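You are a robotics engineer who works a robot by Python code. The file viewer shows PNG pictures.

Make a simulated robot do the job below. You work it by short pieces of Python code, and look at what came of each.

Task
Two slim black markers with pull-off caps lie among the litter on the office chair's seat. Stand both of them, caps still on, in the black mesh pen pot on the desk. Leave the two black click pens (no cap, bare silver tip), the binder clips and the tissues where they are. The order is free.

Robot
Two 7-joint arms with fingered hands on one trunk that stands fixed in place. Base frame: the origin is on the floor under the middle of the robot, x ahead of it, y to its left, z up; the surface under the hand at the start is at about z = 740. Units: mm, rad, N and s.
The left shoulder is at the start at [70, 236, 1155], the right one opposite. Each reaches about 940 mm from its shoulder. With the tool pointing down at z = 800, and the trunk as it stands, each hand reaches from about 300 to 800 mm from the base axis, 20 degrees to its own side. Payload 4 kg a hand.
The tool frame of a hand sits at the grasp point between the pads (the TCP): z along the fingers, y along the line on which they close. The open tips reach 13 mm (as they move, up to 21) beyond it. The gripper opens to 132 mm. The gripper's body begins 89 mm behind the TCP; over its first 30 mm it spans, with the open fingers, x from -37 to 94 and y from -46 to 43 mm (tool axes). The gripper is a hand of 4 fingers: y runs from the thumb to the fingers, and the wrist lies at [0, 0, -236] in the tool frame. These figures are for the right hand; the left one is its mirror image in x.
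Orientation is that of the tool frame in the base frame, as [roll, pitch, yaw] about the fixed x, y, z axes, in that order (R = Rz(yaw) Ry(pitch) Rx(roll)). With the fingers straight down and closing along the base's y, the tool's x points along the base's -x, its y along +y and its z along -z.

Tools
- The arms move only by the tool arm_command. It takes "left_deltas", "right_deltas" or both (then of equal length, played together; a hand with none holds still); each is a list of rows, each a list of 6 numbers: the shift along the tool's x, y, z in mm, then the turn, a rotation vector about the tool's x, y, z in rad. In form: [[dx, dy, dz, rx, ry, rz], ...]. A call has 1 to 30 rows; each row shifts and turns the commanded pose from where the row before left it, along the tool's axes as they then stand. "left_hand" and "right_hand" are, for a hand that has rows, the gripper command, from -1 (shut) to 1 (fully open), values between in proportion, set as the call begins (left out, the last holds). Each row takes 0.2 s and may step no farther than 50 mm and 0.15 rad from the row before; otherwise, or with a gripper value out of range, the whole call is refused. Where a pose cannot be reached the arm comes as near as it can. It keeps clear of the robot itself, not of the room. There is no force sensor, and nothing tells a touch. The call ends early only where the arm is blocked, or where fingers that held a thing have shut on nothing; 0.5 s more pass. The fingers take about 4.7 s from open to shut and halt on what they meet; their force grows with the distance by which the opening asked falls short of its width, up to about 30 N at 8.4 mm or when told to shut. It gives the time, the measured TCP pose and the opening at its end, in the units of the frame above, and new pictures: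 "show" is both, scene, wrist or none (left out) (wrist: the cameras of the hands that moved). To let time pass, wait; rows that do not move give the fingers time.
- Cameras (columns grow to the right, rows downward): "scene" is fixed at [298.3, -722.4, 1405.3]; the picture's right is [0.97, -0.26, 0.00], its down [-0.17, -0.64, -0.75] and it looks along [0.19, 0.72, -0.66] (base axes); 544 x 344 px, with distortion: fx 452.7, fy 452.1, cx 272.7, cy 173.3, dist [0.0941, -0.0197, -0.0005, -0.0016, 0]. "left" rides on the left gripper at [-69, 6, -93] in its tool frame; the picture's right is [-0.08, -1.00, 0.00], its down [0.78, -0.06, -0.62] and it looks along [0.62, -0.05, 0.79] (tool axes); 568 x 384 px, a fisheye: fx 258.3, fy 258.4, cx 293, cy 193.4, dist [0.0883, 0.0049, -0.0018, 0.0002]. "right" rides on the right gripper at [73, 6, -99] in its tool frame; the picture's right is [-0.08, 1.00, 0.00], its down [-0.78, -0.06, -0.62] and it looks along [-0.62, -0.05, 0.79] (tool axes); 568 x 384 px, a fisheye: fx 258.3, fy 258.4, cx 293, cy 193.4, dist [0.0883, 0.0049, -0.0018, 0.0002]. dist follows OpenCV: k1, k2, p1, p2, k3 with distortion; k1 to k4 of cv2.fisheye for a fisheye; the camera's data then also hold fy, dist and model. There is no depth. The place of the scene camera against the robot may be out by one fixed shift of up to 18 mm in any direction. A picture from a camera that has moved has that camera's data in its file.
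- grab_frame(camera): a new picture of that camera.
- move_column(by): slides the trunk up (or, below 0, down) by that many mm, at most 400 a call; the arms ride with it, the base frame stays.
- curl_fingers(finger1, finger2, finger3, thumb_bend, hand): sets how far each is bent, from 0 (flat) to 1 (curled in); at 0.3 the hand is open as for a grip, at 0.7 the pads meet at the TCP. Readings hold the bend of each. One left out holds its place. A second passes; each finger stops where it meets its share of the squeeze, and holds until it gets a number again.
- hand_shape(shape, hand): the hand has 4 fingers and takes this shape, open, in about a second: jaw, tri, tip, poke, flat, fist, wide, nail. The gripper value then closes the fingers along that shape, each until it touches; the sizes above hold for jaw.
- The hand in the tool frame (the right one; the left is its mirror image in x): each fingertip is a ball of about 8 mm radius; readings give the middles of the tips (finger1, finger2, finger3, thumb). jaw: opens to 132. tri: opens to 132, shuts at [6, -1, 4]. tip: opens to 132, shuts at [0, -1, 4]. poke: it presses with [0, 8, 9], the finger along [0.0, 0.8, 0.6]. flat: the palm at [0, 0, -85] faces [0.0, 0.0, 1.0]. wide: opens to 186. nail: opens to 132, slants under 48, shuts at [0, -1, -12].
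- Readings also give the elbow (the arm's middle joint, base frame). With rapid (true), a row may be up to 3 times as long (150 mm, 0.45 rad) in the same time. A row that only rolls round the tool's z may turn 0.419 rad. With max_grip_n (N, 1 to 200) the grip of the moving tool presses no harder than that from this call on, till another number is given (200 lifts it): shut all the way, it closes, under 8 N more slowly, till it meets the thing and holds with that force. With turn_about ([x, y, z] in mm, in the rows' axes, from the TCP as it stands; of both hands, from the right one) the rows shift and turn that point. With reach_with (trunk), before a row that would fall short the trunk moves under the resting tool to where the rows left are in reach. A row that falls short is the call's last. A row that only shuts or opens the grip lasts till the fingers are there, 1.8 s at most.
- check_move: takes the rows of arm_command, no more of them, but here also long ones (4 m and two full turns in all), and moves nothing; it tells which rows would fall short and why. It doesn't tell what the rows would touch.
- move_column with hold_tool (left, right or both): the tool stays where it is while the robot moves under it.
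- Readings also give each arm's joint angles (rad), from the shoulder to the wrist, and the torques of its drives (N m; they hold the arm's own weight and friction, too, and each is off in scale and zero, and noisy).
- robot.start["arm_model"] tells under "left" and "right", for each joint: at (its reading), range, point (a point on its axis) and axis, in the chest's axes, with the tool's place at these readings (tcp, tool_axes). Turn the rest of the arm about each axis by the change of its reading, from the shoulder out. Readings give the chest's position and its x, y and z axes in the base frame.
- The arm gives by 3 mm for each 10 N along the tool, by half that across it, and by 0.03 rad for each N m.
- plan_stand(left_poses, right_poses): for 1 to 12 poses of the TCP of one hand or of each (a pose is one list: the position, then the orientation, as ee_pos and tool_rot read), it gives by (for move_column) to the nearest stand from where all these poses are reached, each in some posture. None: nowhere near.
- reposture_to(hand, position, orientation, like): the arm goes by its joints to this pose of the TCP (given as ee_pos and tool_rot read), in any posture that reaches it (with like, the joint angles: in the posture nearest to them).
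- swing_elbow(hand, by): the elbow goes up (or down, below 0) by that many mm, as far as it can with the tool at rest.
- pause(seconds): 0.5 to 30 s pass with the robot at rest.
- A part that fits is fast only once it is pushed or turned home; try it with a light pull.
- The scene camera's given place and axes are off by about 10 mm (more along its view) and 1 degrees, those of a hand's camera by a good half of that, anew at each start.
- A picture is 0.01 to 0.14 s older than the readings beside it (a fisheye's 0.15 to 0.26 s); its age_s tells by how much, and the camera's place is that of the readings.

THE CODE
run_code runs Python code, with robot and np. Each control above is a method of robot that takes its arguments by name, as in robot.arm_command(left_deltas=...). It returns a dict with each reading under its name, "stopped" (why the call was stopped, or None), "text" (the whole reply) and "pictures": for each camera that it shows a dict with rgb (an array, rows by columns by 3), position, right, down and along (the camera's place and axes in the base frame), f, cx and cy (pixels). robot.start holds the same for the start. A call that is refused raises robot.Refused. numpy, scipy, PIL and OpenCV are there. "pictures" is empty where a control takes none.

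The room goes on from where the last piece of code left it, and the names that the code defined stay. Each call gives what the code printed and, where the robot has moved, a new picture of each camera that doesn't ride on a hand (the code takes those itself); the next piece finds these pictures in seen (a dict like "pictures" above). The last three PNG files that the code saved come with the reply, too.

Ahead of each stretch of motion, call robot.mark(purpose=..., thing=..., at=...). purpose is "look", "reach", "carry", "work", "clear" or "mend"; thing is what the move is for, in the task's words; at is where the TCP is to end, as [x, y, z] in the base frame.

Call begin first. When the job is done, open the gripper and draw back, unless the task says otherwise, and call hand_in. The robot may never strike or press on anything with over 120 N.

Request:
begin()

```text
The code runs in /workdir/runs/start0.
t: 0.0
left_ee_pos: [475.7, 442.0, 1145.6]
left_tool_rot: [3.14, -0.001, -3.141]
left_grip_width: 131.8
left_shape: jaw
left_bend: [0.3, 0.3, 0.3, 0.3]
left_fingertips: [[-23.3, 74.0, 5.3], [-0.1, 73.6, 4.1], [22.7, 74.7, 5.4], [0.3, -75.4, 4.3]]
left_joint angles: [-0.244, 2.555, 0.248, 1.567, -1.398, 0.941, -2.794]
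left_joint torques: [13.14, 10.91, 4.84, -6.61, -0.07, 0.01, -0.14]
left_elbow: [169.5, 419.1, 1432.7]
right_ee_pos: [552.0, -95.4, 1049.3]
right_tool_rot: [-3.139, -0.002, -3.141]
right_grip_width: 131.9
right_shape: jaw
right_bend: [0.3, 0.3, 0.3, 0.3]
right_fingertips: [[22.9, 74.0, 5.1], [-0.2, 74.0, 5.2], [-22.7, 73.7, 5.2], [-0.1, -75.7, 4.1]]
right_joint angles: [2.238, 0.293, -1.951, 1.506, -1.461, 0.641, 1.124]
right_joint torques: [20.45, 0.13, 6.38, -7.68, 0.15, 0.02, 0.24]
right_elbow: [344.5, -306.9, 1355.6]
trunk travel left (down, up): [-634.0, 306.0]
chest position: [3.5, 2.7, 1153.4]
chest axes: [[1.0, 0.0004, -0.0034], [-0.0004, 1.0, -0.001], [0.0034, 0.001, 1.0]]
at 0 s; pictures: scene
```

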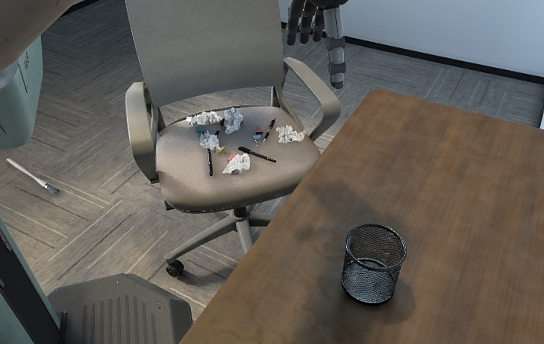

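```python
from PIL import Image
import cv2, json
print(robot.start.keys())
print(robot.start['arm_model'])
P={}
for c in ['scene','left','right']:
    r=robot.grab_frame(camera=c)
    p=r['pictures'][c]; P[c]=p
    print(c,{k:v for k,v in p.items() if k!='rgb'})
Image.fromarray(P['scene']['rgb'][80:220,130:340]).resize((1260,840),Image.BICUBIC).save('s.png')
Image.fromarray(P['left']['rgb']).resize((1136,768),Image.BICUBIC).save('l.png')
Image.fromarray(P['right']['rgb']).resize((1136,768),Image.BICUBIC).save('r.png')
```

```text
dict_keys(['stopped', 'text', 't', 'left_ee_pos', 'left_tool_rot', 'left_grip_width', 'left_shape', 'left_bend', 'left_fingertips', 'left_joint angles', 'left_joint torques', 'left_elbow', 'right_ee_pos', 'right_tool_rot', 'right_grip_width', 'right_shape', 'right_bend', 'right_fingertips', 'right_joint angles', 'right_joint torques', 'right_elbow', 'trunk travel left (down, up)', 'chest position', 'chest axes', 'pictures', 'arm_model'])
{'left': {'at': [-0.24382, 2.55586, 0.24871, 1.56731, -1.39749, 0.94143, -2.79497], 'range': [[-1.15192, 2.96706], [-0.40143, 2.56563], [-2.56563, 2.56563], [0.03491, 2.51327], [-1.46608, 1.46608], [-2.00713, 2.00713], [-3.00197, 3.00197]], 'point': [[66.1, 161.1, 0.7], [66.1, 234.3, 0.7], [86.8, 291.8, 85.2], [165.6, 419.6, 279.0], [444.7, 380.1, 277.5], [466.5, 439.8, 231.5], [466.9, 439.9, 176.5]], 'axis': [[0.0, -1.0, -0.001], [0.9712, 0.0003, -0.2381], [-0.1984, -0.5519, -0.8099], [0.1114, 0.8083, -0.5781], [-0.195, -0.5527, -0.8103], [-0.9407, 0.3393, -0.0051], [-0.0059, -0.0012, 1.0]], 'slides': [False, False, False, False, False, False, False], 'tcp': [467.9, 440.1, -4.8], 'tool_axes': [[-1.0, -0.0004, -0.0059], [-0.0004, 1.0, 0.0012], [0.0059, 0.0012, -1.0]]}, 'right': {'at': [2.23751, 0.29339, -1.95163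, 1.50552, -1.46067, 0.64001, 1.12382], 'range': [[-1.15192, 2.96706], [-0.40143, 2.56563], [-2.56563, 2.56563], [0.03491, 2.51327], [-1.46608, 1.46608], [-2.00713, 2.00713], [-3.00197, 3.00197]], 'point': [[66.1, -163.5, 0.3], [66.1, -236.7, 0.3], [144.3, -266.9, 62.2], [340.6, -309.5, 202.8], [500.3, -77.2, 198.0], [542.9, -97.4, 135.2], [543.2, -97.4, 80.2]], 'axis': [[0.0, -1.0, -0.001], [0.6211, 0.0008, -0.7837], [0.7503, -0.2898, 0.5943], [-0.4923, 0.355, 0.7947], [0.7198, -0.3472, 0.6011], [0.4323, 0.9017, 0.0032], [0.0057, 0.0008, -1.0]], 'slides': [False, False, False, False, False, False, False], 'tcp': [544.2, -97.2, -101.1], 'tool_axes': [[-1.0, 0.0, -0.0057], [0.0, 1.0, 0.0008], [0.0057, 0.0008, -1.0]]}}
scene {'position': array([ 298.3, -722.4, 1405.3]), 'right': array([ 0.9663, -0.2575,  0.    ]), 'down': array([-0.1705, -0.6397, -0.7494]), 'along': array([ 0.193 ,  0.7242, -0.6621]), 'f': 452.7, 'cx': 272.7, 'cy': 173.3, 'fy': 452.1, 'dist': array([ 0.0941, -0.0197, -0.0005, -0.0016,  0.    ]), 'model': 'radial', 'age_s': 0.084}
left {'position': array([ 546.4,  448. , 1239.2]), 'right': array([ 0.0755, -0.9971,  0.0011]), 'down': array([-0.7848, -0.0588,  0.617 ]), 'along': array([-0.6151, -0.0475, -0.787 ]), 'f': 258.3, 'cx': 293.0, 'cy': 193.4, 'fy': 258.4, 'dist': array([ 0.0883,  0.0049, -0.0018,  0.0002]), 'model': 'fisheye', 'age_s': 0.176}
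right {'position': array([ 479.4,  -87.1, 1148.5]), 'right': array([ 0.0769,  0.997 , -0.0025]), 'down': array([ 0.7858, -0.0592,  0.6156]), 'along': array([ 0.6136, -0.0493, -0.788 ]), 'f': 258.3, 'cx': 293.0, 'cy': 193.4, 'fy': 258.4, 'dist': array([ 0.0883,  0.0049, -0.0018,  0.0002]), 'model': 'fisheye', 'age_s': 0.241}
at 0 s; pictures: s.png, l.png, r.png
```

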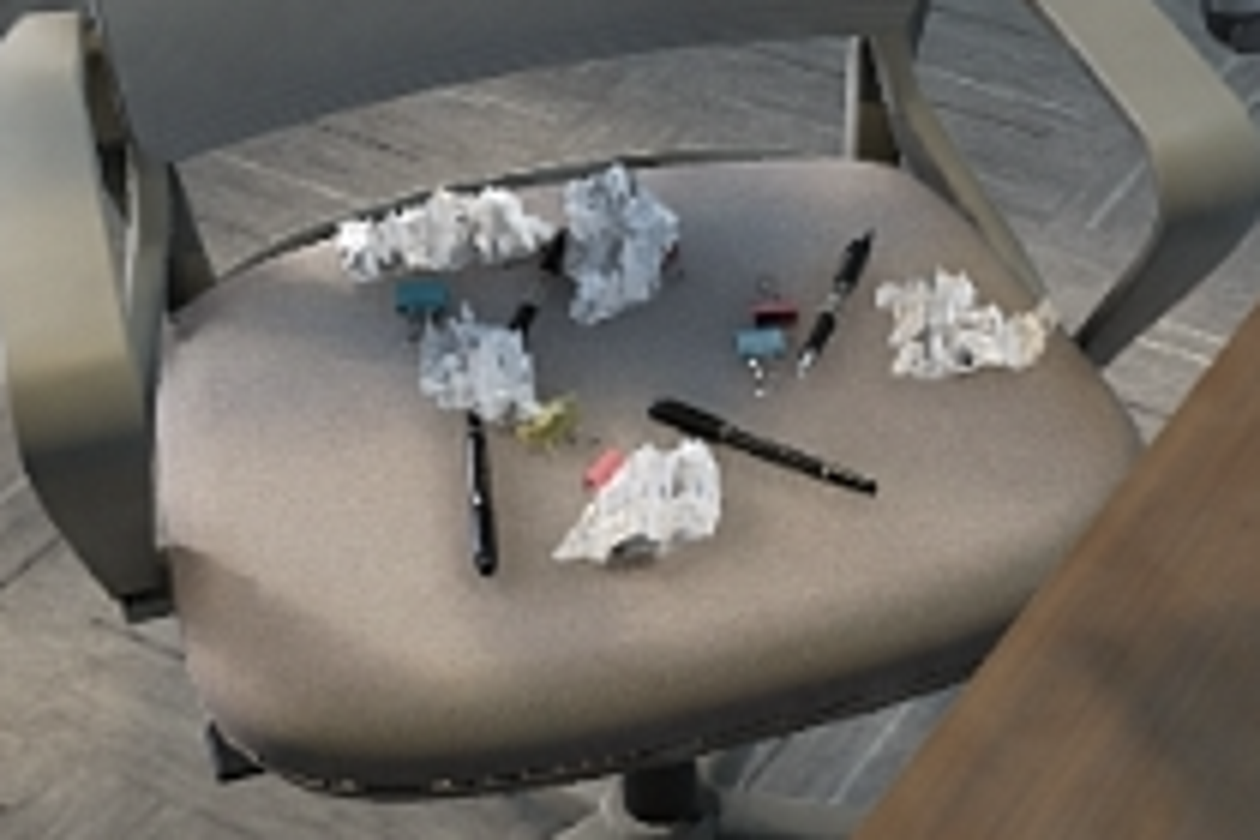

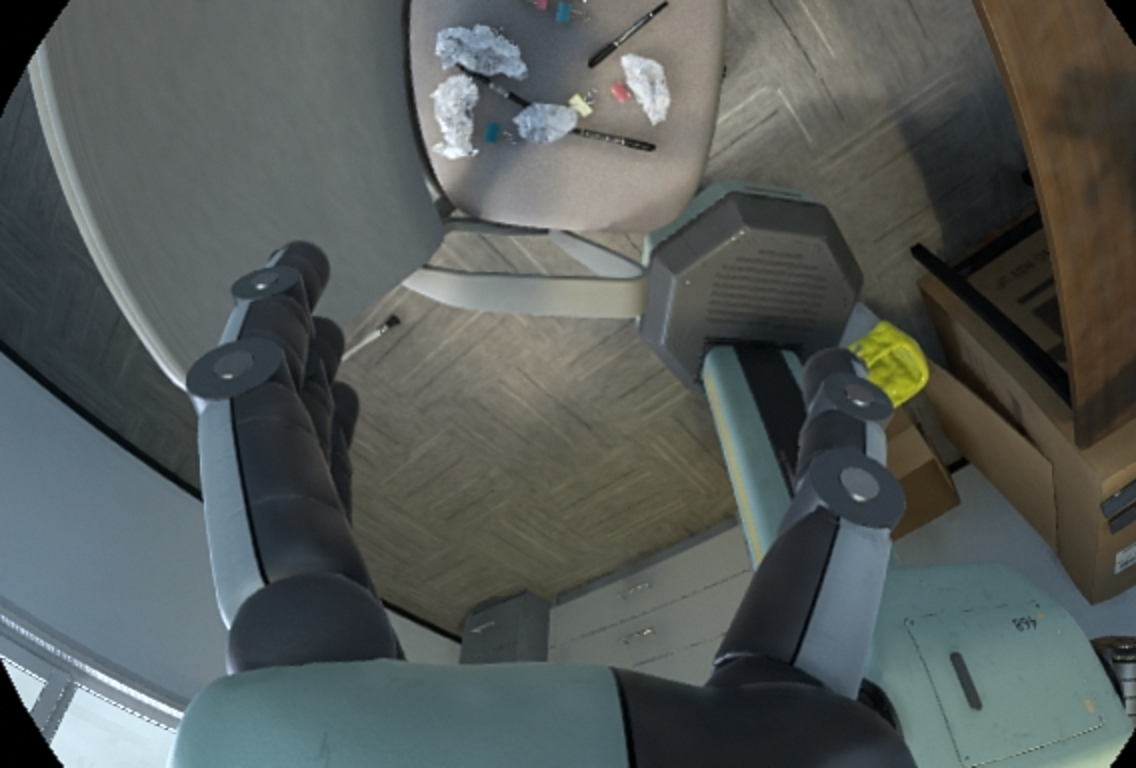

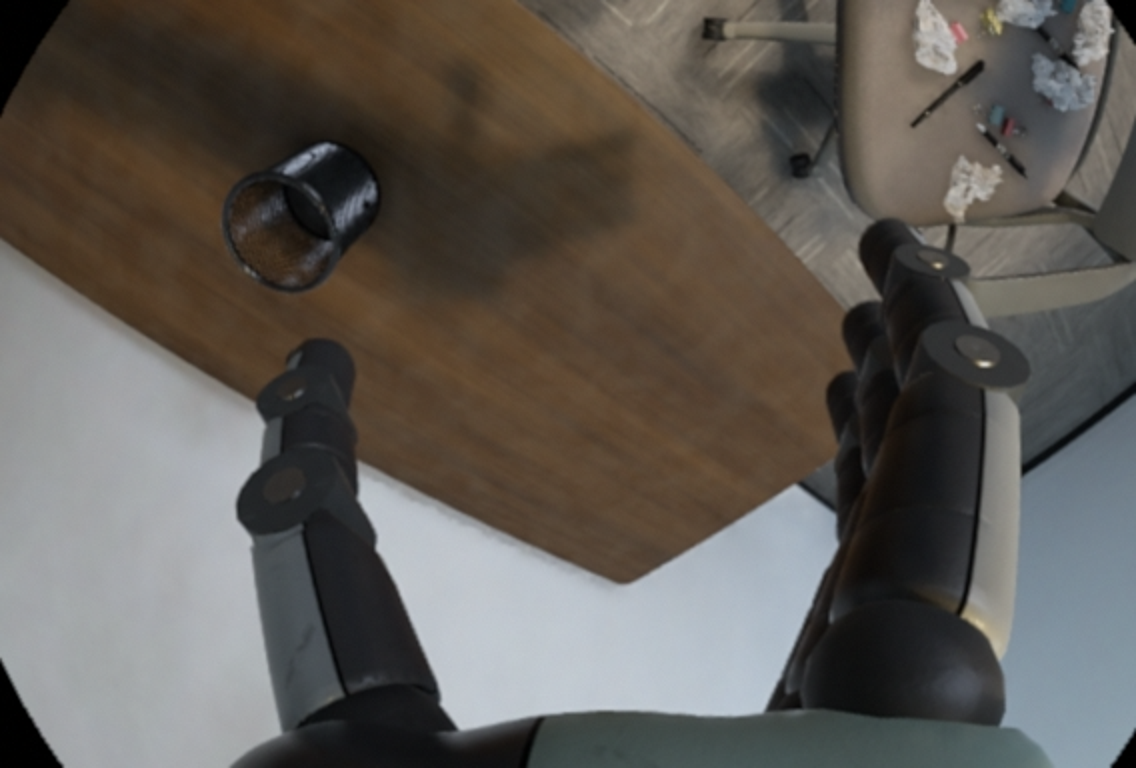

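```python
from scipy.spatial.transform import Rotation as Rot
np.set_printoptions(precision=3,suppress=True)
def grab(c,n=6):
    acc=None
    for i in range(n):
        p=robot.grab_frame(camera=c)['pictures'][c]
        acc=p['rgb'].astype(float) if acc is None else acc+p['rgb']
    p=dict(p); p['rgb']=(acc/n).round().astype(np.uint8); return p
def KK(p): return np.array([[p['f'],0,p['cx']],[0,p['fy'],p['cy']],[0,0,1.]])
def RR(p): return np.array([p['right'],p['down'],p['along']])
def ray(p,uv):
    a=np.array(uv,float).reshape(1,1,2)
    if p['model']=='fisheye': n=cv2.fisheye.undistortPoints(a,KK(p),np.array(p['dist']))
    else: n=cv2.undistortPoints(a,KK(p),np.array(p['dist']))
    d=RR(p).T@np.array([*n.ravel(),1]); return np.array(p['position'],float),d/np.linalg.norm(d)
def proj(p,X):
    X=np.atleast_2d(np.array(X,float)); c=(X-p['position'])@RR(p).T
    if p['model']=='fisheye': u,_=cv2.fisheye.projectPoints(c.reshape(-1,1,3),np.zeros(3),np.zeros(3),KK(p),np.array(p['dist']))
    else: u,_=cv2.projectPoints(c.reshape(-1,1,3),np.zeros(3),np.zeros(3),KK(p),np.array(p['dist']))
    return u.reshape(-1,2)
def onz(p,uv,z):
    o,d=ray(p,uv); return o+d*(z-o[2])/d[2]
def tri(obs):
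    A=np.zeros((3,3));b=np.zeros(3);rs=[]
    for p,uv in obs:
        o,d=ray(p,uv);M=np.eye(3)-np.outer(d,d);A+=M;b+=M@o;rs.append((o,M))
    X=np.linalg.solve(A,b); return X,np.array([np.linalg.norm(M@(X-o)) for o,M in rs])
def crop(p,x0,y0,x1,y1,s,name,gamma=1.0,grid=10,pts=None):
    im=p['rgb'][y0:y1,x0:x1]
    im=(255*(im/255.)**gamma).astype(np.uint8)
    im=cv2.resize(im,None,fx=s,fy=s,interpolation=cv2.INTER_CUBIC)
    if grid:
        for x in range(-(-x0//grid)*grid,x1,grid):
            X=int((x-x0+.5)*s); cv2.line(im,(X,0),(X,8),(255,255,0),1); cv2.putText(im,str(x),(X-12,20),0,.35,(255,255,0),1)
        for y in range(-(-y0//grid)*grid,y1,grid):
            Y=int((y-y0+.5)*s); cv2.line(im,(0,Y),(8,Y),(255,255,0),1); cv2.putText(im,str(y),(10,Y+4),0,.35,(255,255,0),1)
    if pts is not None:
        for u,v in pts: cv2.circle(im,(int((u-x0+.5)*s),int((v-y0+.5)*s)),2,(255,0,0),-1)
    Image.fromarray(im).save(name)
S0=grab('scene');L0=grab('left');R0=grab('right')
crop(S0,180,95,310,185,9,'s.png',.8)
crop(L0,200,0,350,100,8,'l.png',.8)
crop(R0,430,0,568,120,8,'r.png',.8)
```

```text
at 0 s; pictures: s.png, l.png, r.png
```

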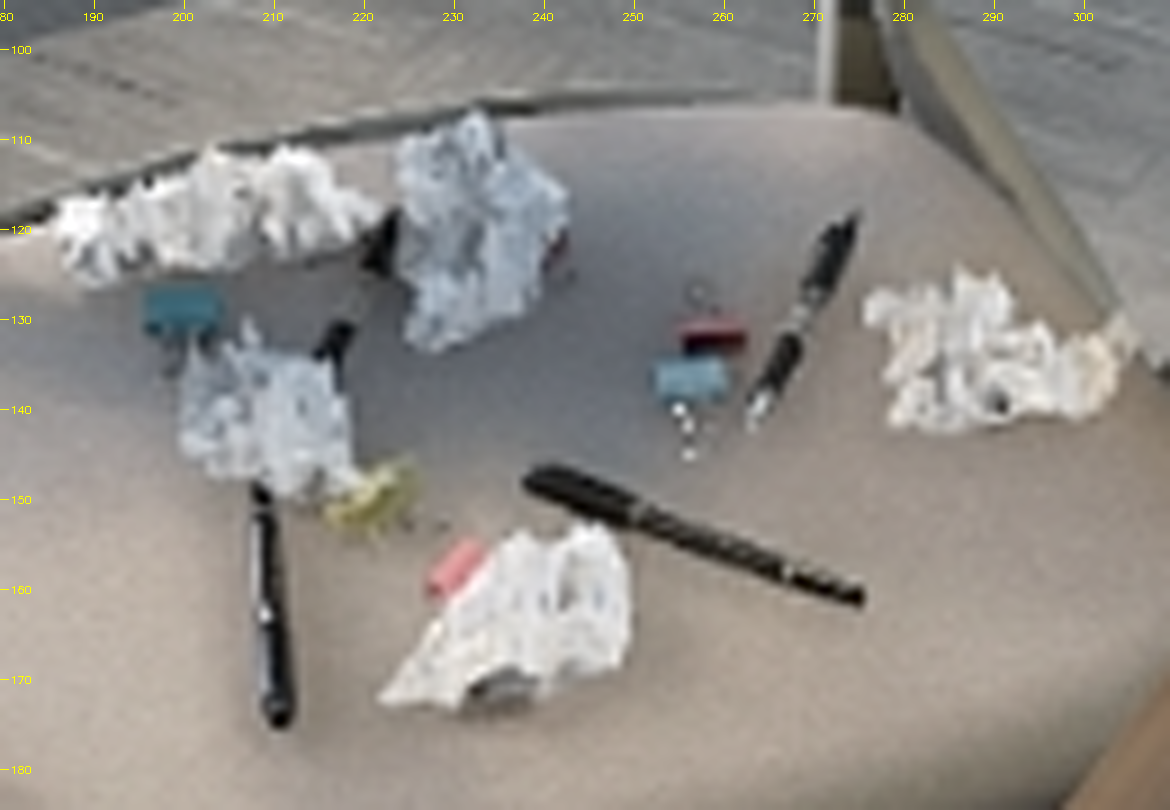

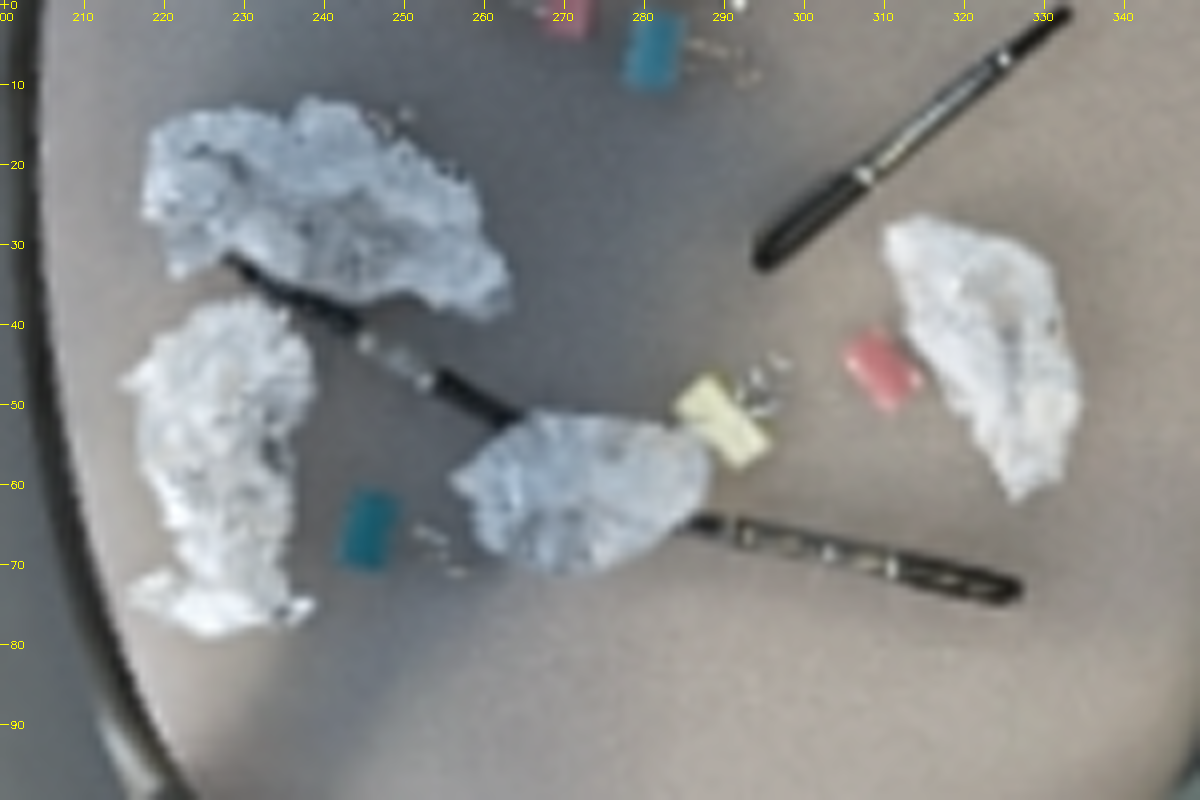

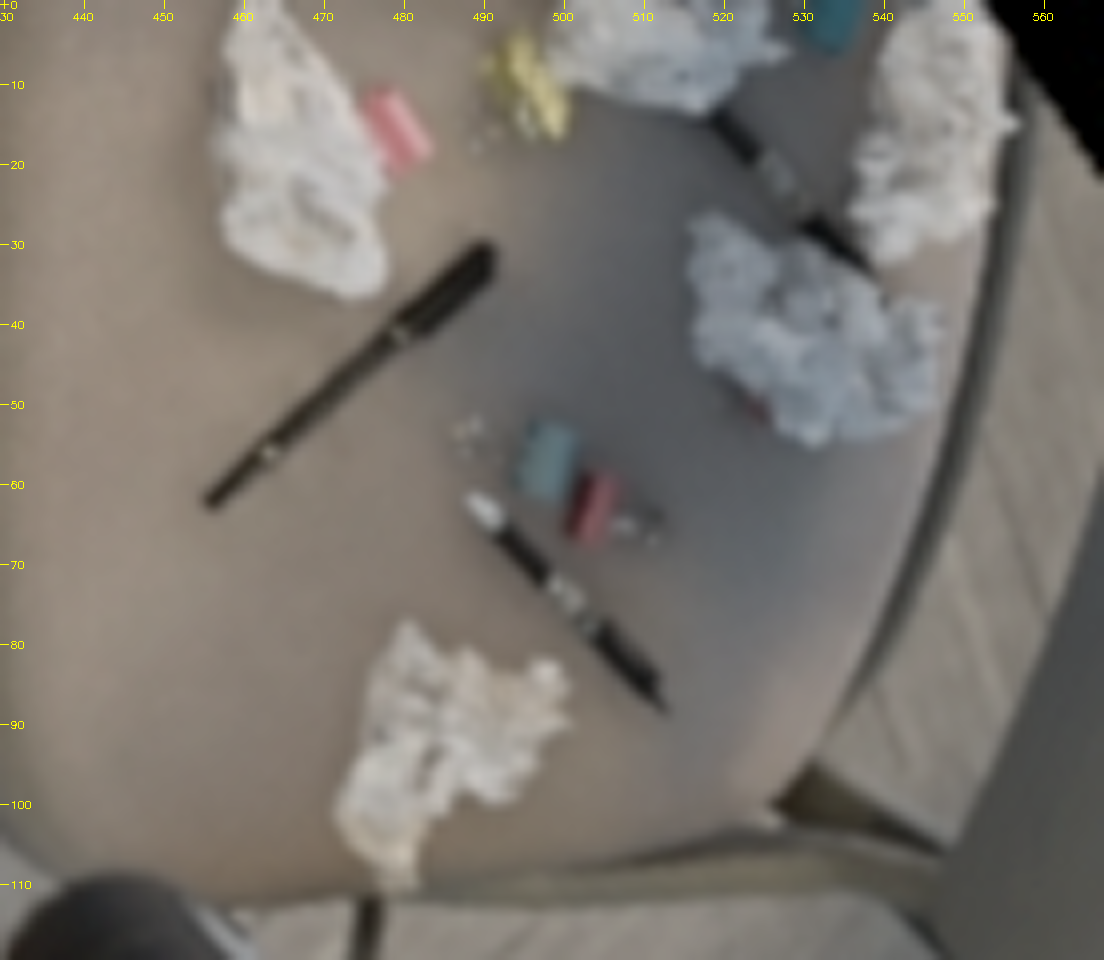

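```python
def cS(x,y): return (180+x/9-.5,95+y/9-.5)
def cL(x,y): return (200+x/8-.5,y/8-.5)
def cR(x,y): return (430+x/8-.5,y/8-.5)
obs={
'A_cap':[(S0,cS(526,478)),(L0,cL(757,265)),(R0,cR(492,248))],
'A_ring':[(S0,cS(637,514)),(L0,cL(864,177)),(R0,cR(400,334))],
'A_ring2':[(S0,cS(789,572)),(L0,cL(1004,59)),(R0,cR(270,454))],
'A_tail':[(S0,cS(866,599)),(L0,cL(1070,10)),(R0,cR(206,506))],
'B_cap':[(S0,cS(280,728)),(L0,cL(1024,591))],
'B_ring':[(S0,cS(270,613)),(L0,cL(891,567))],
'pink':[(S0,cS(456,566)),(L0,cL(882,368)),(R0,cR(396,128))],
'blue':[(S0,cS(692,379)),(L0,cL(654,54)),(R0,cR(548,460))],
'yellow':[(S0,cS(370,500)),(L0,cL(722,420)),(R0,cR(536,88))],
'teal':[(S0,cS(183,308)),(L0,cL(368,530))],
}
for k,o in obs.items():
    print(k,*tri(o), 'LR',*(tri(o[1:]) if len(o)==3 else ''))
crop(S0,325,210,425,315,8,'s.png',.8)
crop(R0,95,55,205,160,8,'r.png',.8)
```

```text
A_cap [495.674 440.215 476.729] [6.761 3.596 4.675] LR [498.134 440.537 469.067] [0.657 0.657]
A_ring [528.675 406.825 478.947] [5.834 3.039 4.702] LR [530.893 407.131 470.713] [0.592 0.592]
A_ring2 [573.366 364.293 476.498] [4.801 1.968 4.669] LR [575.49  364.402 468.319] [0.129 0.129]
A_tail [593.707 343.772 475.338] [3.842 1.665 4.985] LR [594.896 344.059 465.722] [0.667 0.667]
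B_cap [387.736 336.622 471.603] [5.549 5.549] LR
B_ring [393.383 386.424 481.405] [5.854 5.854] LR
pink [462.385 394.822 477.191] [8.342 5.561 5.133] LR [465.14  394.698 468.211] [1.903 1.903]
blue [564.805 478.369 480.807] [4.917 1.907 4.874] LR [566.716 479.625 471.926] [0.014 0.014]
yellow [440.412 449.159 472.353] [7.349 4.461 3.255] LR [443.467 448.617 468.95 ] [0.946 0.946]
teal [392.458 572.873 481.77 ] [8.652 8.652] LR
at 0 s; pictures: s.png, r.png
```

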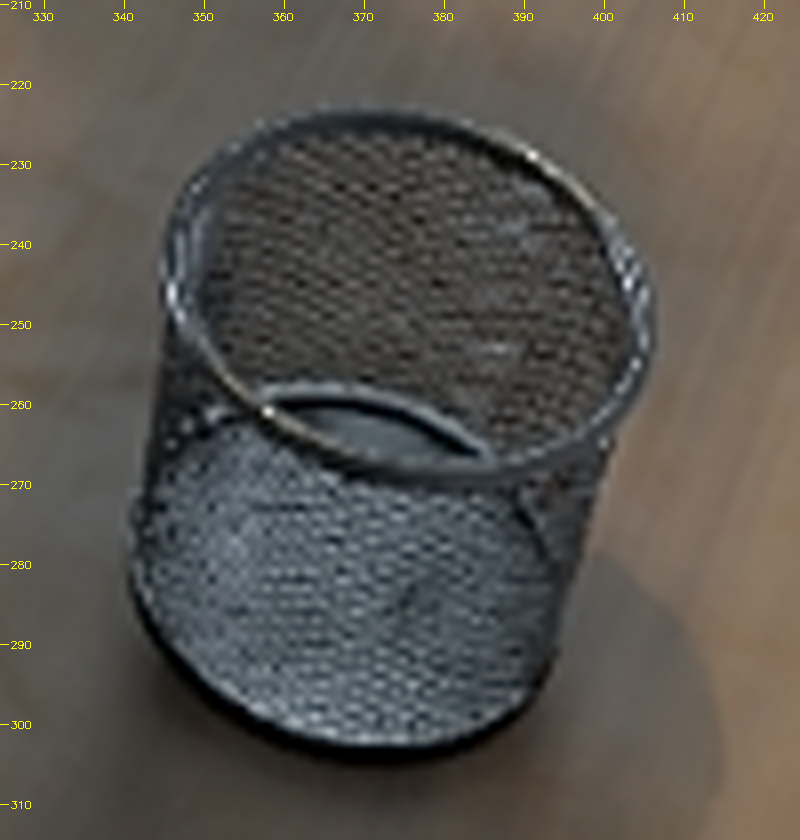

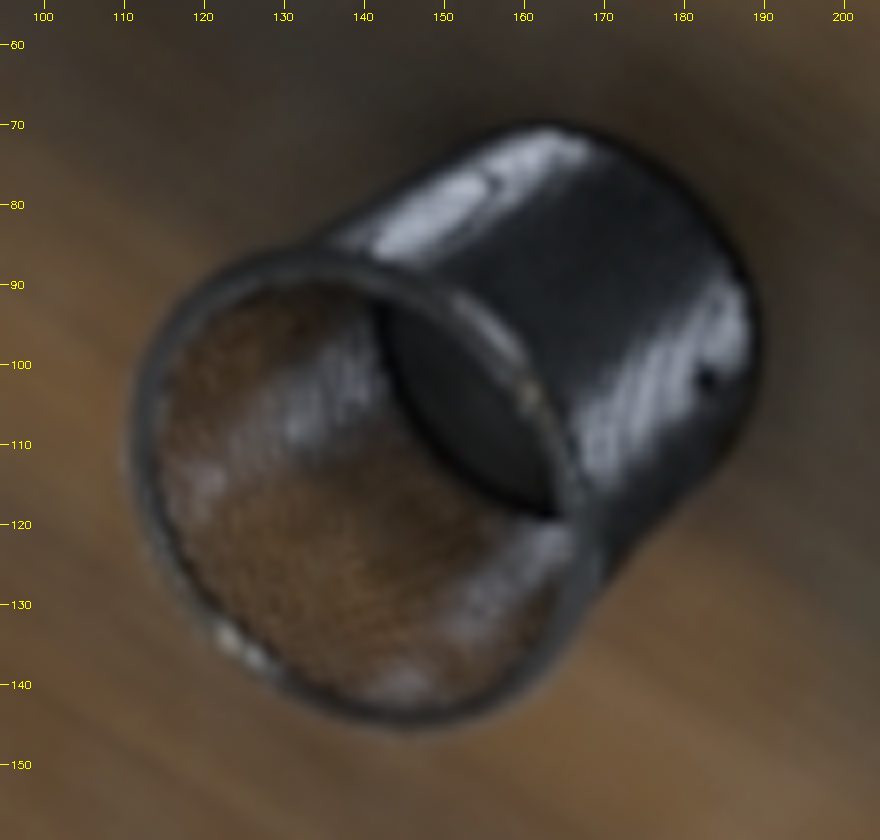

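```python
from scipy.optimize import least_squares
rimS=[(325+x/8-.5,210+y/8-.5) for x,y in [(172,290),(185,220),(260,145),(380,119),(530,155),(610,225),(645,310),(610,410),(480,472),(370,460),(267,411),(215,365)]]
rimR=[(95+x/8-.5,55+y/8-.5) for x,y in [(141,440),(175,330),(300,262),(400,282),(470,320),(528,392),(575,490),(582,570),(530,665),(410,718),(300,690),(228,637),(165,550)]]
botS=[(325+x/8-.5,210+y/8-.5) for x,y in [(132,550),(165,650),(260,730),(390,762),(500,735),(553,670),(320,385)]]
botR=[(95+x/8-.5,55+y/8-.5) for x,y in [(550,122),(650,155),(730,240),(762,340),(735,440)]]
def circ(pts):
    pts=np.array(pts)[:,:2];A=np.c_[2*pts,np.ones(len(pts))];s=np.linalg.lstsq(A,(pts**2).sum(1),rcond=None)[0];r=np.sqrt(s[2]+s[0]**2+s[1]**2);return s[:2],r,np.std(np.linalg.norm(pts-s[:2],axis=1))
for z in [825,830,835,840,845,850]:
    print(z,circ([onz(S0,u,z) for u in rimS]),circ([onz(R0,u,z) for u in rimR]))
print(circ([onz(S0,u,742) for u in botS]),circ([onz(R0,u,742) for u in botR]))
print('desk edge S',[onz(S0,u,740) for u in [(180,343),(250,250),(320,157),(372,89),(543,130)]])
print('desk edge R',[onz(R0,(u/2,v/2),740) for u,v in [(520,0),(700,160),(840,305),(625,583),(800,483)]])
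print('B',[onz(L0,cL(*u),469) for u in [(1024,591),(891,567),(730,527),(685,521)]])
print('tissues',[onz(L0,cL(*u),480) for u in [(710,470),(680,525),(455,482),(580,572),(888,232),(1018,498),(1080,400),(1045,260)]])
# armrests
for z in [620,650,680]:
    print(z,'near arm S',[onz(S0,u,z) for u in [(126,95),(143,83),(131,148),(153,143)]],'L',[onz(L0,(u/2,v/2),z) for u,v in [(440,268),(450,305),(600,278),(600,316)]])
for z in [620,650,680]:
    print(z,'far arm S',[onz(S0,u,z) for u in [(285,58),(323,112),(340,106)]],'R',[onz(R0,(u/2,v/2),z) for u,v in [(970,283),(1130,263)]])
print('back top',[onz(L0,(u/2,v/2),1000) for u,v in [(35,70),(80,220),(185,385)]])
```

```text
825 (array([ 584.081, -302.452]), np.float64(46.51219639507174), np.float64(0.8038737481822665)) (array([ 577.882, -315.262]), np.float64(43.99575517239975), np.float64(0.45277951102397285))
830 (array([ 581.618, -306.071]), np.float64(46.11143647437993), np.float64(0.7969473846790643)) (array([ 576.36 , -311.735]), np.float64(43.315758956439254), np.float64(0.44578137329557965))
835 (array([ 579.156, -309.689]), np.float64(45.710676553693), np.float64(0.790021021175898)) (array([ 574.837, -308.209]), np.float64(42.635762740484864), np.float64(0.4387832355671476))
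840 (array([ 576.694, -313.307]), np.float64(45.30991663300047), np.float64(0.7830946576727253)) (array([ 573.315, -304.682]), np.float64(41.95576652452839), np.float64(0.43178509783872243))
845 (array([ 574.231, -316.926]), np.float64(44.909156712320176), np.float64(0.7761682941695387)) (array([ 571.793, -301.156]), np.float64(41.275770308570955), np.float64(0.4247869601102849))
850 (array([ 571.769, -320.544]), np.float64(44.508396791629245), np.float64(0.7692419306663592)) (array([ 570.271, -297.63 ]), np.float64(40.595774092619145), np.float64(0.4177888223818675))
(array([ 579.569, -310.311]), np.float64(47.61530749661981), np.float64(0.7403268525201221)) (array([ 573.51 , -308.552]), np.float64(43.066918438510044), np.float64(0.27214949067745986))
desk edge S [array([ 252.66 , -339.996,  740.   ]), array([ 396.035, -192.072,  740.   ]), array([612.6  ,  32.197, 740.   ]), array([851.469, 277.379, 740.   ]), array([1163.411,  -10.392,  740.   ])]
desk edge R [array([ 453.533, -132.17 ,  740.   ]), array([580.037,  -6.518, 740.   ]), array([717.546, 134.785, 740.   ]), array([1175.272,  -82.975,  740.   ]), array([969.103, 141.576, 740.   ])]
B [array([392.737, 335.165, 469.   ]), array([396.792, 384.204, 469.   ]), array([406.554, 442.98 , 469.   ]), array([407.584, 459.127, 469.   ])]
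tissues [array([428.172, 451.443, 480.   ]), array([408.025, 460.632, 480.   ]), array([418.968, 540.253, 480.   ]), array([388.969, 495.047, 480.   ]), array([514.222, 397.853, 480.   ]), array([427.905, 343.216, 480.   ]), array([464.436, 326.116, 480.   ]), array([510.468, 344.266, 480.   ])]
620 near arm S [array([170.785, 624.256, 620.   ]), array([226.926, 687.524, 620.   ]), array([175.777, 339.673, 620.   ]), array([235.316, 347.598, 620.   ])] L [array([247.603, 618.897, 620.   ]), array([191.684, 609.031, 620.   ]), array([245.696, 405.988, 620.   ]), array([187.755, 400.733, 620.   ])]
650 near arm S [array([175.657, 572.811, 650.   ]), array([229.652, 633.662, 650.   ]), array([180.458, 299.1  , 650.   ]), array([237.723, 306.722, 650.   ])] L [array([262.079, 610.617, 650.   ]), array([208.87 , 601.229, 650.   ]), array([260.265, 408.024, 650.   ]), array([205.131, 403.023, 650.   ])]
680 near arm S [array([180.528, 521.366, 680.   ]), array([232.379, 579.8  , 680.   ]), array([185.138, 258.527, 680.   ]), array([240.129, 265.846, 680.   ])] L [array([276.556, 602.337, 680.   ]), array([226.056, 593.427, 680.   ]), array([274.834, 410.059, 680.   ]), array([222.507, 405.313, 680.   ])]
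620 far arm S [array([734.711, 740.06 , 620.   ]), array([750.89 , 372.923, 620.   ]), array([813.487, 390.601, 620.   ])] R [array([759.509, 383.842, 620.   ]), array([723.515, 681.629, 620.   ])]
650 far arm S [array([718.039, 684.192, 650.   ]), array([733.6 , 331.08, 650.  ]), array([793.806, 348.082, 650.   ])] R [array([743.608, 357.109, 650.   ]), array([709.658, 637.993, 650.   ])]
680 far arm S [array([701.368, 628.323, 680.   ]), array([716.31 , 289.236, 680.   ]), array([774.124, 305.563, 680.   ])] R [array([727.708, 330.376, 680.   ]), array([695.801, 594.356, 680.   ])]
back top [array([ 552.197,  743.927, 1000.   ]), array([ 462.732,  743.481, 1000.   ]), array([ 340.41 ,  708.976, 1000.   ])]
at 0 s; pictures: none, as the robot has not moved
```

```python
AM=robot.start['arm_model']
C0=np.array(robot.start['chest position']);CA=np.array(robot.start['chest axes']).T
def fk(h,q,dz=0,full=False):
    m=AM[h];R=np.eye(3);t=np.zeros(3);pts=[]
    for i in range(7):
        a=np.array(m['axis'][i]);a/=np.linalg.norm(a);p=np.array(m['point'][i])
        pts.append(R@p+t)
        Ri=Rot.from_rotvec(a*(q[i]-m['at'][i])).as_matrix()
        t=R@(p-Ri@p)+t;R=R@Ri
    pos=C0+[0,0,dz]+CA@(R@np.array(m['tcp'])+t);Rt=CA@R@np.array(m['tool_axes']).T
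    if full: return pos,Rt,[C0+[0,0,dz]+CA@p for p in pts]
    return pos,Rt
def ik(h,pos,Rt,q0,dz=0,w=0.5):
    lo,hi=np.array(AM[h]['range']).T
    q0=np.clip(q0,lo+1e-3,hi-1e-3)
    def f(q):
        p,R=fk(h,q,dz);return np.r_[p-pos,300*Rot.from_matrix(R@Rt.T).as_rotvec(),w*(q-q0)]
    s=least_squares(f,q0,bounds=(lo,hi),max_nfev=60);return s.x,np.linalg.norm(s.fun[:6])
def Rzx(z,x):
    z=np.array(z,float);z/=np.linalg.norm(z);x=np.array(x,float);x-=z*(x@z);x/=np.linalg.norm(x);return np.c_[x,np.cross(z,x),z]
def Rplace(head,dip,sgn=1):
    h,d=np.radians([head,dip]);return Rzx([np.cos(h)*np.cos(d),np.sin(h)*np.cos(d),-np.sin(d)],[0,0,-sgn])
lo,hi=np.array(AM['left']['range']).T
rng=np.random.default_rng(0)
cands={'A capdown':([555,384,475],Rzx([0,0,-1],[-.707,.707,0])),'A taildown':([540,398,475],Rzx([0,0,-1],[.707,-.707,0])),
'B taildown':([400,395,475],Rzx([0,0,-1],[.13,.99,0])),'B capdown':([403,415,475],Rzx([0,0,-1],[-.13,-.99,0])),
'place':([590,-324,850],Rplace(-47,28)),'place-70':([583,-328,850],Rplace(-70,28))}
for dz in [-150,-250]:
  for k,(p,R) in cands.items():
    sols=[]
    for i in range(10):
        q,e=ik('left',np.array(p,float),R,rng.uniform(lo,hi),dz)
        if e<1: sols.append((min(np.min(q-lo),np.min(hi-q)),q))
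    sols.sort(key=lambda s:-s[0]);print(dz,k,len(sols))
    for m,q in sols[:3]: print('   ',round(m,2),q,fk('left',q,dz,True)[2][3].round())
```

```text
-150 A capdown 4
    0.02 [ 0.99  -0.25   1.215  1.077  1.442 -0.577 -1.472] [363. 180. 824.]
    0.0 [ 1.639 -0.025  2.566  1.328  0.601  0.27  -2.195] [ 418.  246. 1001.]
    0.0 [ 1.639 -0.025  2.566  1.328  0.601  0.27  -2.195] [ 418.  246. 1001.]
-150 A taildown 6
    0.27 [ 0.309  0.089  0.368  1.414 -0.188 -1.737 -2.548] [202. 279. 684.]
    0.23 [ 1.056  0.863 -1.406  1.221 -1.233 -0.225 -0.494] [289. 481. 885.]
    0.08 [ 0.826  0.805 -0.956  1.163 -1.388 -0.457 -0.628] [272. 470. 841.]
-150 B taildown 5
    0.46 [ 1.205  1.182 -1.832  1.807 -1.01  -0.266  2.007] [216. 547. 939.]
    0.0 [ 0.276  1.005 -0.527  1.731 -1.466 -0.567  1.798] [150. 522. 819.]
    0.0 [ 1.71  -0.032  2.566  1.853  0.577 -0.097  2.889] [ 418.  243. 1026.]
-150 B capdown 5
    0.44 [ 1.142  1.212 -1.745  1.766 -1.025 -0.251 -1.204] [204. 551. 936.]
    0.4 [ 1.02   1.216 -1.588  1.76  -1.07  -0.277 -1.228] [197. 552. 925.]
    0.0 [ 0.002  0.433 -0.117  1.7    1.403 -2.007  1.753] [101. 379. 687.]
-150 place 7
    0.15 [ 2.051 -0.251 -2.086  1.49  -0.374 -0.412 -2.15 ] [ 369.  124. 1142.]
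    0.12 [ 0.843 -0.279 -0.85   1.478 -0.503 -1.064  2.413] [328. 119. 801.]
    0.0 [ 2.257 -0.401 -2.315  1.501 -0.203 -0.35  -1.869] [ 324.   80. 1184.]
-150 place-70 5
    0.28 [ 1.957 -0.119 -2.137  1.415 -0.027 -0.045 -2.574] [ 393.  170. 1117.]
    0.02 [ 0.838 -0.382 -0.472  1.283 -1.02  -0.831  2.234] [324.  95. 812.]
    0.0 [ 1.381 -0.02  -1.324  1.361 -0.658 -0.25   3.002] [412. 200. 946.]
-250 A capdown 8
    0.09 [ 1.326  0.906 -1.546  1.378 -1.377 -0.115  2.815] [301. 491. 847.]
    0.02 [ 0.385  0.138  0.228  1.575  0.1   -1.982  0.431] [227. 292. 597.]
    0.02 [ 0.403  0.078  0.338  1.573 -0.156 -1.984  0.587] [232. 275. 597.]
-250 A taildown 9
    0.36 [ 1.671  0.913 -2.118  1.498 -1.109  0.094 -0.196] [304. 496. 911.]
    0.2 [ 1.476  0.956 -1.798  1.461 -1.263 -0.021 -0.278] [293. 503. 875.]
    0.0 [-1.113  2.566  0.222  1.595 -0.479  0.358  0.17 ] [ 348.  421. 1007.]
-250 B taildown 3
    0.27 [ 1.618  1.271 -2.024  2.006 -1.192 -0.155  2.142] [199. 561. 896.]
    0.0 [ 0.801  1.26  -1.031  1.972 -1.466 -0.277  2.075] [175. 560. 824.]
    0.0 [ 1.544 -0.397  1.933  2.001  1.24  -0.175  3.002] [401. 130. 884.]
-250 B capdown 7
    0.24 [ 1.523  1.311 -1.902  1.961 -1.224 -0.152 -1.077] [186. 565. 888.]
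    0.23 [ 1.829 -0.174  2.284  1.999  0.864 -0.02  -0.284] [410. 201. 972.]
    0.22 [ 1.447  1.317 -1.81   1.958 -1.247 -0.163 -1.084] [184. 566. 882.]
-250 place 5
    0.26 [ 2.032 -0.143 -1.765  1.454 -0.637 -0.34  -2.3  ] [ 376.  157. 1049.]
    0.01 [ 1.036 -0.392 -0.663  1.416 -0.865 -1.162  2.676] [352.  87. 765.]
    0.0 [ 1.02  -0.401 -0.652  1.419 -0.847 -1.175  2.64 ] [349.  84. 762.]
-250 place-70 7
    0.33 [ 2.099 -0.075 -2.014  1.406 -0.15   0.077 -2.501] [ 374.  183. 1066.]
    0.21 [ 2.272 -0.188 -2.287  1.407  0.127  0.079 -2.249] [ 340.  149. 1105.]
    0.2 [ 2.286 -0.2   -2.31   1.406  0.151  0.077 -2.228] [ 337.  146. 1108.]
at 0 s; pictures: none, as the robot has not moved
```

```python
def best(h,p,R,q0,dz):
    lo,hi=np.array(AM[h]['range']).T
    q,e=ik(h,np.array(p,float),R,q0,dz)
    def f(q):
        pp,RR_=fk(h,q,dz);m=np.minimum(q-lo,hi-q)
        return np.r_[pp-p,300*Rot.from_matrix(RR_@R.T).as_rotvec(),3*np.maximum(0,.7-m)**2]
    s=least_squares(f,np.clip(q,lo+1e-3,hi-1e-3),bounds=(lo,hi),max_nfev=150);q=s.x
    return q,round(np.linalg.norm(s.fun[:6]),2),round(np.min(np.minimum(q-lo,hi-q)),2),fk(h,q,dz,True)[2][3].round()
RA=cands['A taildown'][1];RB=cands['B capdown'][1]
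for dz in [-100,-130,-160,-200]:
    print(dz,'A',*best('left',[538,400,472],RA,[1.4,.9,-2,1.3,-1,0,-.3],dz))
    print(dz,'B',*best('left',[403,415,472],RB,[1.2,1.2,-1.8,1.7,-1,-.2,-1.2],dz))
    for hd in [-55,-65,-75]:
        print(dz,'P',hd,*best('left',[585,-326,850],Rplace(hd,28),[2,-.1,-2.1,1.4,0,0,-2.5],dz))
q0=np.array(robot.start['left_joint angles'])
for z in [800]:
    q1,*_=best('left',[538,400,z],RA,[1.7,.9,-2.1,1.5,-1,0,-.3],0);print(q1,_)
    for s in np.linspace(0,1,11):
        p,R,pts=fk('left',q0+(q1-q0)*s,0,True);print(p.round(),R[:,2],pts[3].round())
```

```text
-100 A [ 1.254  0.771 -1.976  1.152 -0.908  0.03  -0.347] 0.0 0.56 [321. 459. 958.]
-100 B [ 1.156  1.117 -1.925  1.644 -0.851 -0.226 -1.227] 0.0 0.61 [228. 537. 972.]
-100 P -55 [ 1.761 -0.122 -1.962  1.466 -0.288 -0.415 -2.598] 0.0 0.28 [ 407.  166. 1107.]
-100 P -65 [ 1.823 -0.115 -2.093  1.424 -0.094 -0.195 -2.648] 0.0 0.29 [ 405.  170. 1124.]
-100 P -75 [ 1.835 -0.122 -2.182  1.334  0.059  0.034 -2.706] 0.01 0.28 [ 404.  169. 1126.]
-130 A [ 1.334  0.813 -2.006  1.243 -0.945  0.029 -0.309] 0.0 0.52 [319. 470. 950.]
-130 B [ 1.252  1.16  -1.962  1.722 -0.906 -0.22  -1.19 ] 0.0 0.56 [223. 544. 960.]
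-130 P -55 [ 1.8   -0.107 -1.907  1.481 -0.35  -0.394 -2.576] 0.0 0.29 [ 405.  171. 1092.]
-130 P -65 [ 1.872 -0.1   -2.053  1.442 -0.139 -0.172 -2.62 ] 0.0 0.3 [ 401.  175. 1112.]
-130 P -75 [ 1.888 -0.107 -2.15   1.354  0.027  0.054 -2.677] 0.0 0.29 [ 401.  174. 1114.]
-160 A [ 1.416  0.848 -2.036  1.322 -0.982  0.035 -0.276] 0.0 0.48 [315. 479. 941.]
-160 B [ 1.354  1.198 -2.001  1.793 -0.964 -0.208 -1.155] 0.0 0.5 [216. 550. 948.]
-160 P -55 [ 1.837 -0.093 -1.853  1.488 -0.41  -0.369 -2.556] 0.0 0.31 [ 403.  175. 1076.]
-160 P -65 [ 1.919 -0.085 -2.013  1.453 -0.182 -0.144 -2.593] 0.0 0.32 [ 397.  179. 1098.]
-160 P -75 [ 1.937 -0.093 -2.117  1.367 -0.005  0.08  -2.649] 0.0 0.31 [ 396.  178. 1102.]
-200 A [ 1.529  0.884 -2.079  1.412 -1.033  0.055 -0.236] 0.0 0.43 [310. 488. 928.]
-200 B [ 1.5    1.242 -2.056  1.876 -1.046 -0.181 -1.111] 0.0 0.42 [206. 557. 929.]
-200 P -55 [ 1.887 -0.081 -1.785  1.485 -0.486 -0.328 -2.531] 0.0 0.32 [ 398.  179. 1054.]
-200 P -65 [ 1.976 -0.069 -1.959  1.454 -0.241 -0.1   -2.562] 0.0 0.33 [ 391.  184. 1079.]
-200 P -75 [ 1.999 -0.078 -2.075  1.371 -0.047  0.121 -2.613] 0.0 0.32 [ 389.  183. 1083.]
[ 1.904  0.934 -2.218  1.595 -1.19   0.187 -0.153] [np.float64(0.0), np.float64(0.28), array([ 290.,  502., 1210.])]
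[ 471.  443. 1146.] [ 0.002 -0.    -1.   ] [ 170.  423. 1431.]
[ 426.  539. 1135.] [ 0.097 -0.052 -0.994] [ 108.  473. 1407.]
[ 382.  600. 1086.] [ 0.16  -0.13  -0.978] [  61.  516. 1363.]
[ 356.  621. 1013.] [ 0.193 -0.228 -0.954] [  35.  549. 1305.]
[354. 606. 933.] [ 0.193 -0.331 -0.924] [  34.  572. 1244.]
[373. 563. 863.] [ 0.159 -0.419 -0.894] [  56.  584. 1190.]
[403. 506. 812.] [ 0.096 -0.467 -0.879] [  97.  585. 1150.]
[437. 448. 781.] [ 0.023 -0.455 -0.89 ] [ 149.  576. 1131.]
[469. 405. 769.] [-0.034 -0.372 -0.928] [ 205.  558. 1136.]
[502. 387. 774.] [-0.047 -0.216 -0.975] [ 254.  533. 1163.]
[538. 400. 800.] [ 0. -0. -1.] [ 290.  502. 1210.]
at 0 s; pictures: none, as the robot has not moved
```

```python
crop(S0,100,0,360,130,5,'s.png',.8,20)
crop(L0,0,0,260,230,5,'l.png',.8,20)
crop(R0,468,40,568,170,7,'r.png',.7,20)
```

```text
at 0 s; pictures: s.png, l.png, r.png
```

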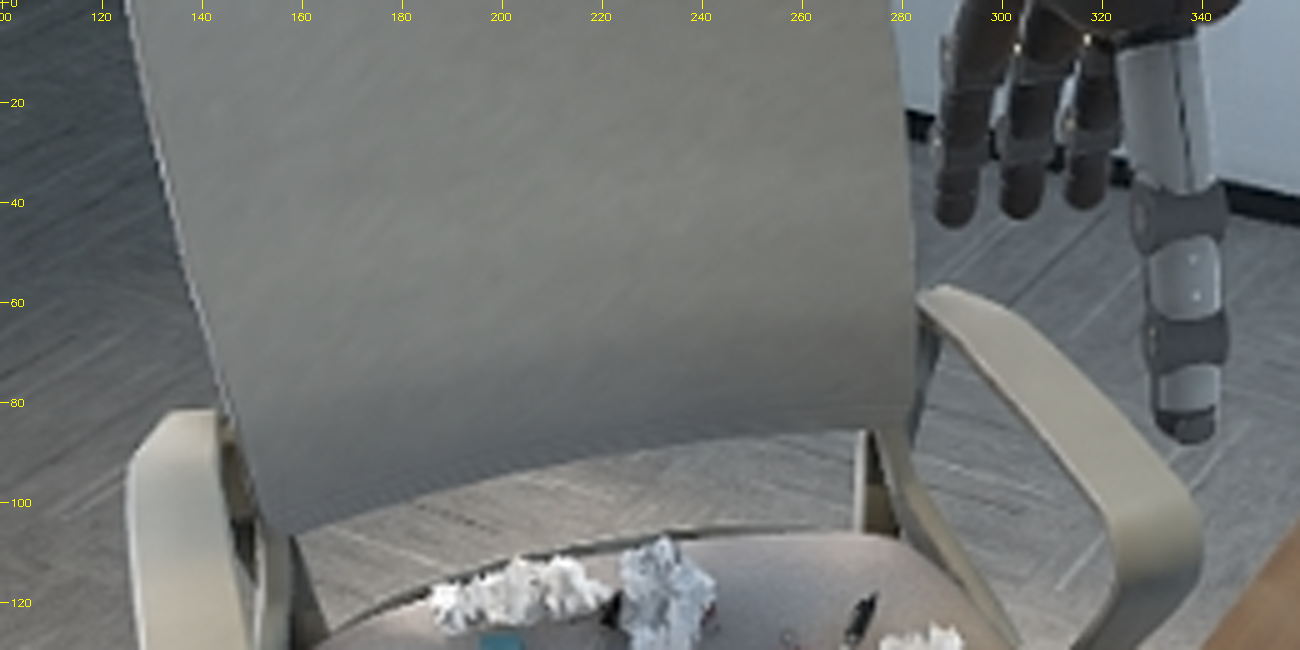

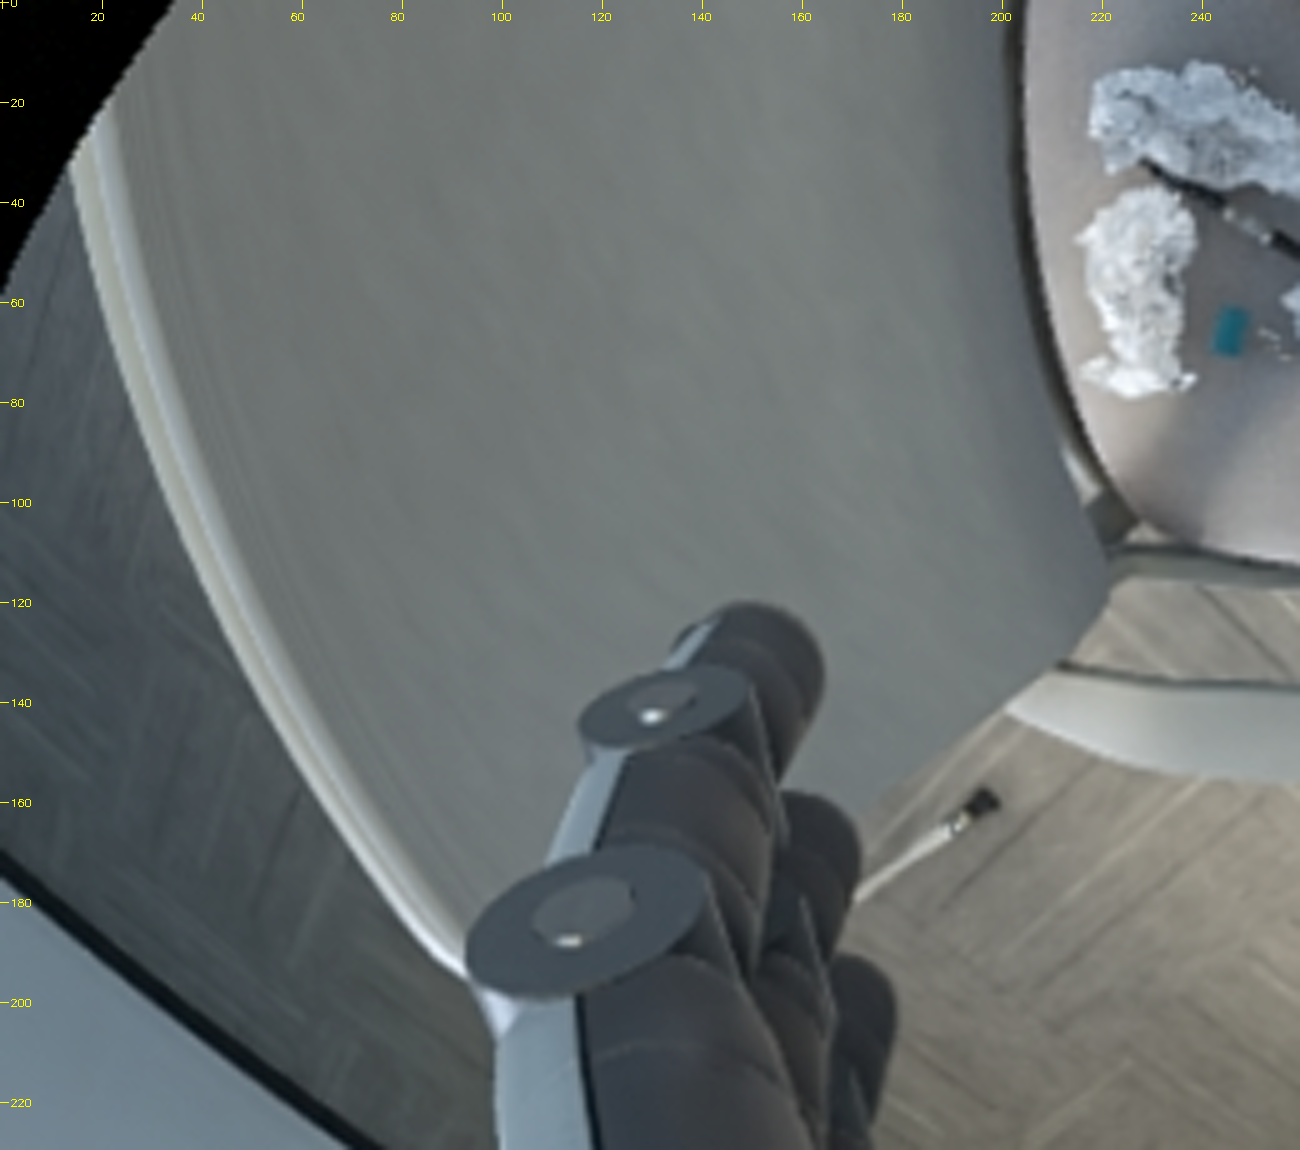

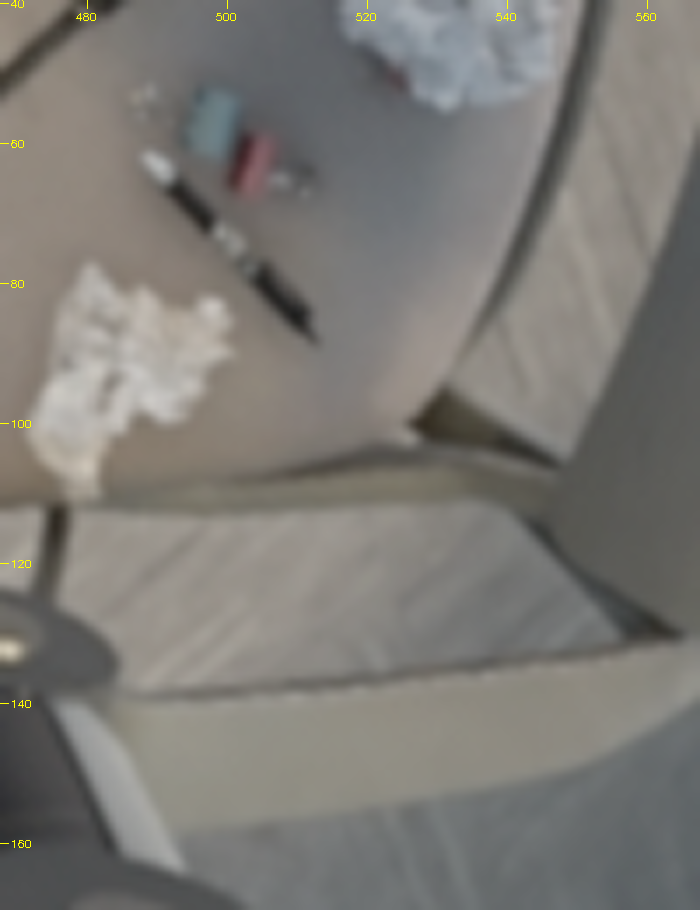

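```python
edgeS=np.array([(153,106),(148,85),(138,55),(130,24),(126,0)],float)
o,d1=ray(S0,(148,85));_,d2=ray(S0,(126,0));n=np.cross(d1,d2)
for uv in [(222,116),(211,132),(200,142),(175,162),(100,206)]:
    ol,dl=ray(L0,uv);X=ol+dl*((o-ol)@n)/(dl@n);print(uv,X.round(),proj(S0,X).round())
for z in [900,950,1000]:
    print(z,[onz(L0,u,z).round() for u in [(21,30),(38,90),(60,145),(90,190),(100,206)]])
# scene camera check on the right hand's tips
def pose(r,h): return np.array(r[h+'_ee_pos']),Rot.from_euler('xyz',r[h+'_tool_rot']).as_matrix()
p,R=pose(robot.start,'right');print(proj(S0,p+np.array(robot.start['right_fingertips'])@R.T))
p,R=pose(robot.start,'left');print(proj(L0,p+np.array(robot.start['left_fingertips'])@R.T))
```

```text
(222, 116) [248. 644. 492.] [[157. 121.]]
(211, 132) [244. 649. 602.] [[150.  93.]]
(200, 142) [241. 663. 658.] [[146.  76.]]
(175, 162) [236. 697. 751.] [[138.  44.]]
(100, 206) [225. 809. 905.] [[121. -19.]]
900 [array([560., 857., 900.]), array([462., 855., 900.]), array([360., 850., 900.]), array([260., 822., 900.]), array([220., 815., 900.])]
950 [array([558., 796., 950.]), array([475., 795., 950.]), array([387., 790., 950.]), array([302., 767., 950.]), array([268., 761., 950.])]
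1000 [array([ 556.,  736., 1000.]), array([ 487.,  735., 1000.]), array([ 415.,  731., 1000.]), array([ 345.,  712., 1000.]), array([ 316.,  707., 1000.])]
[[297.116  48.381]
 [309.774  46.848]
 [322.041  45.376]
 [341.13   89.751]]
[[134.044 131.754]
 [145.352 175.681]
 [155.43  208.505]
 [437.717 193.394]]
at 0 s; pictures: none, as the robot has not moved
```

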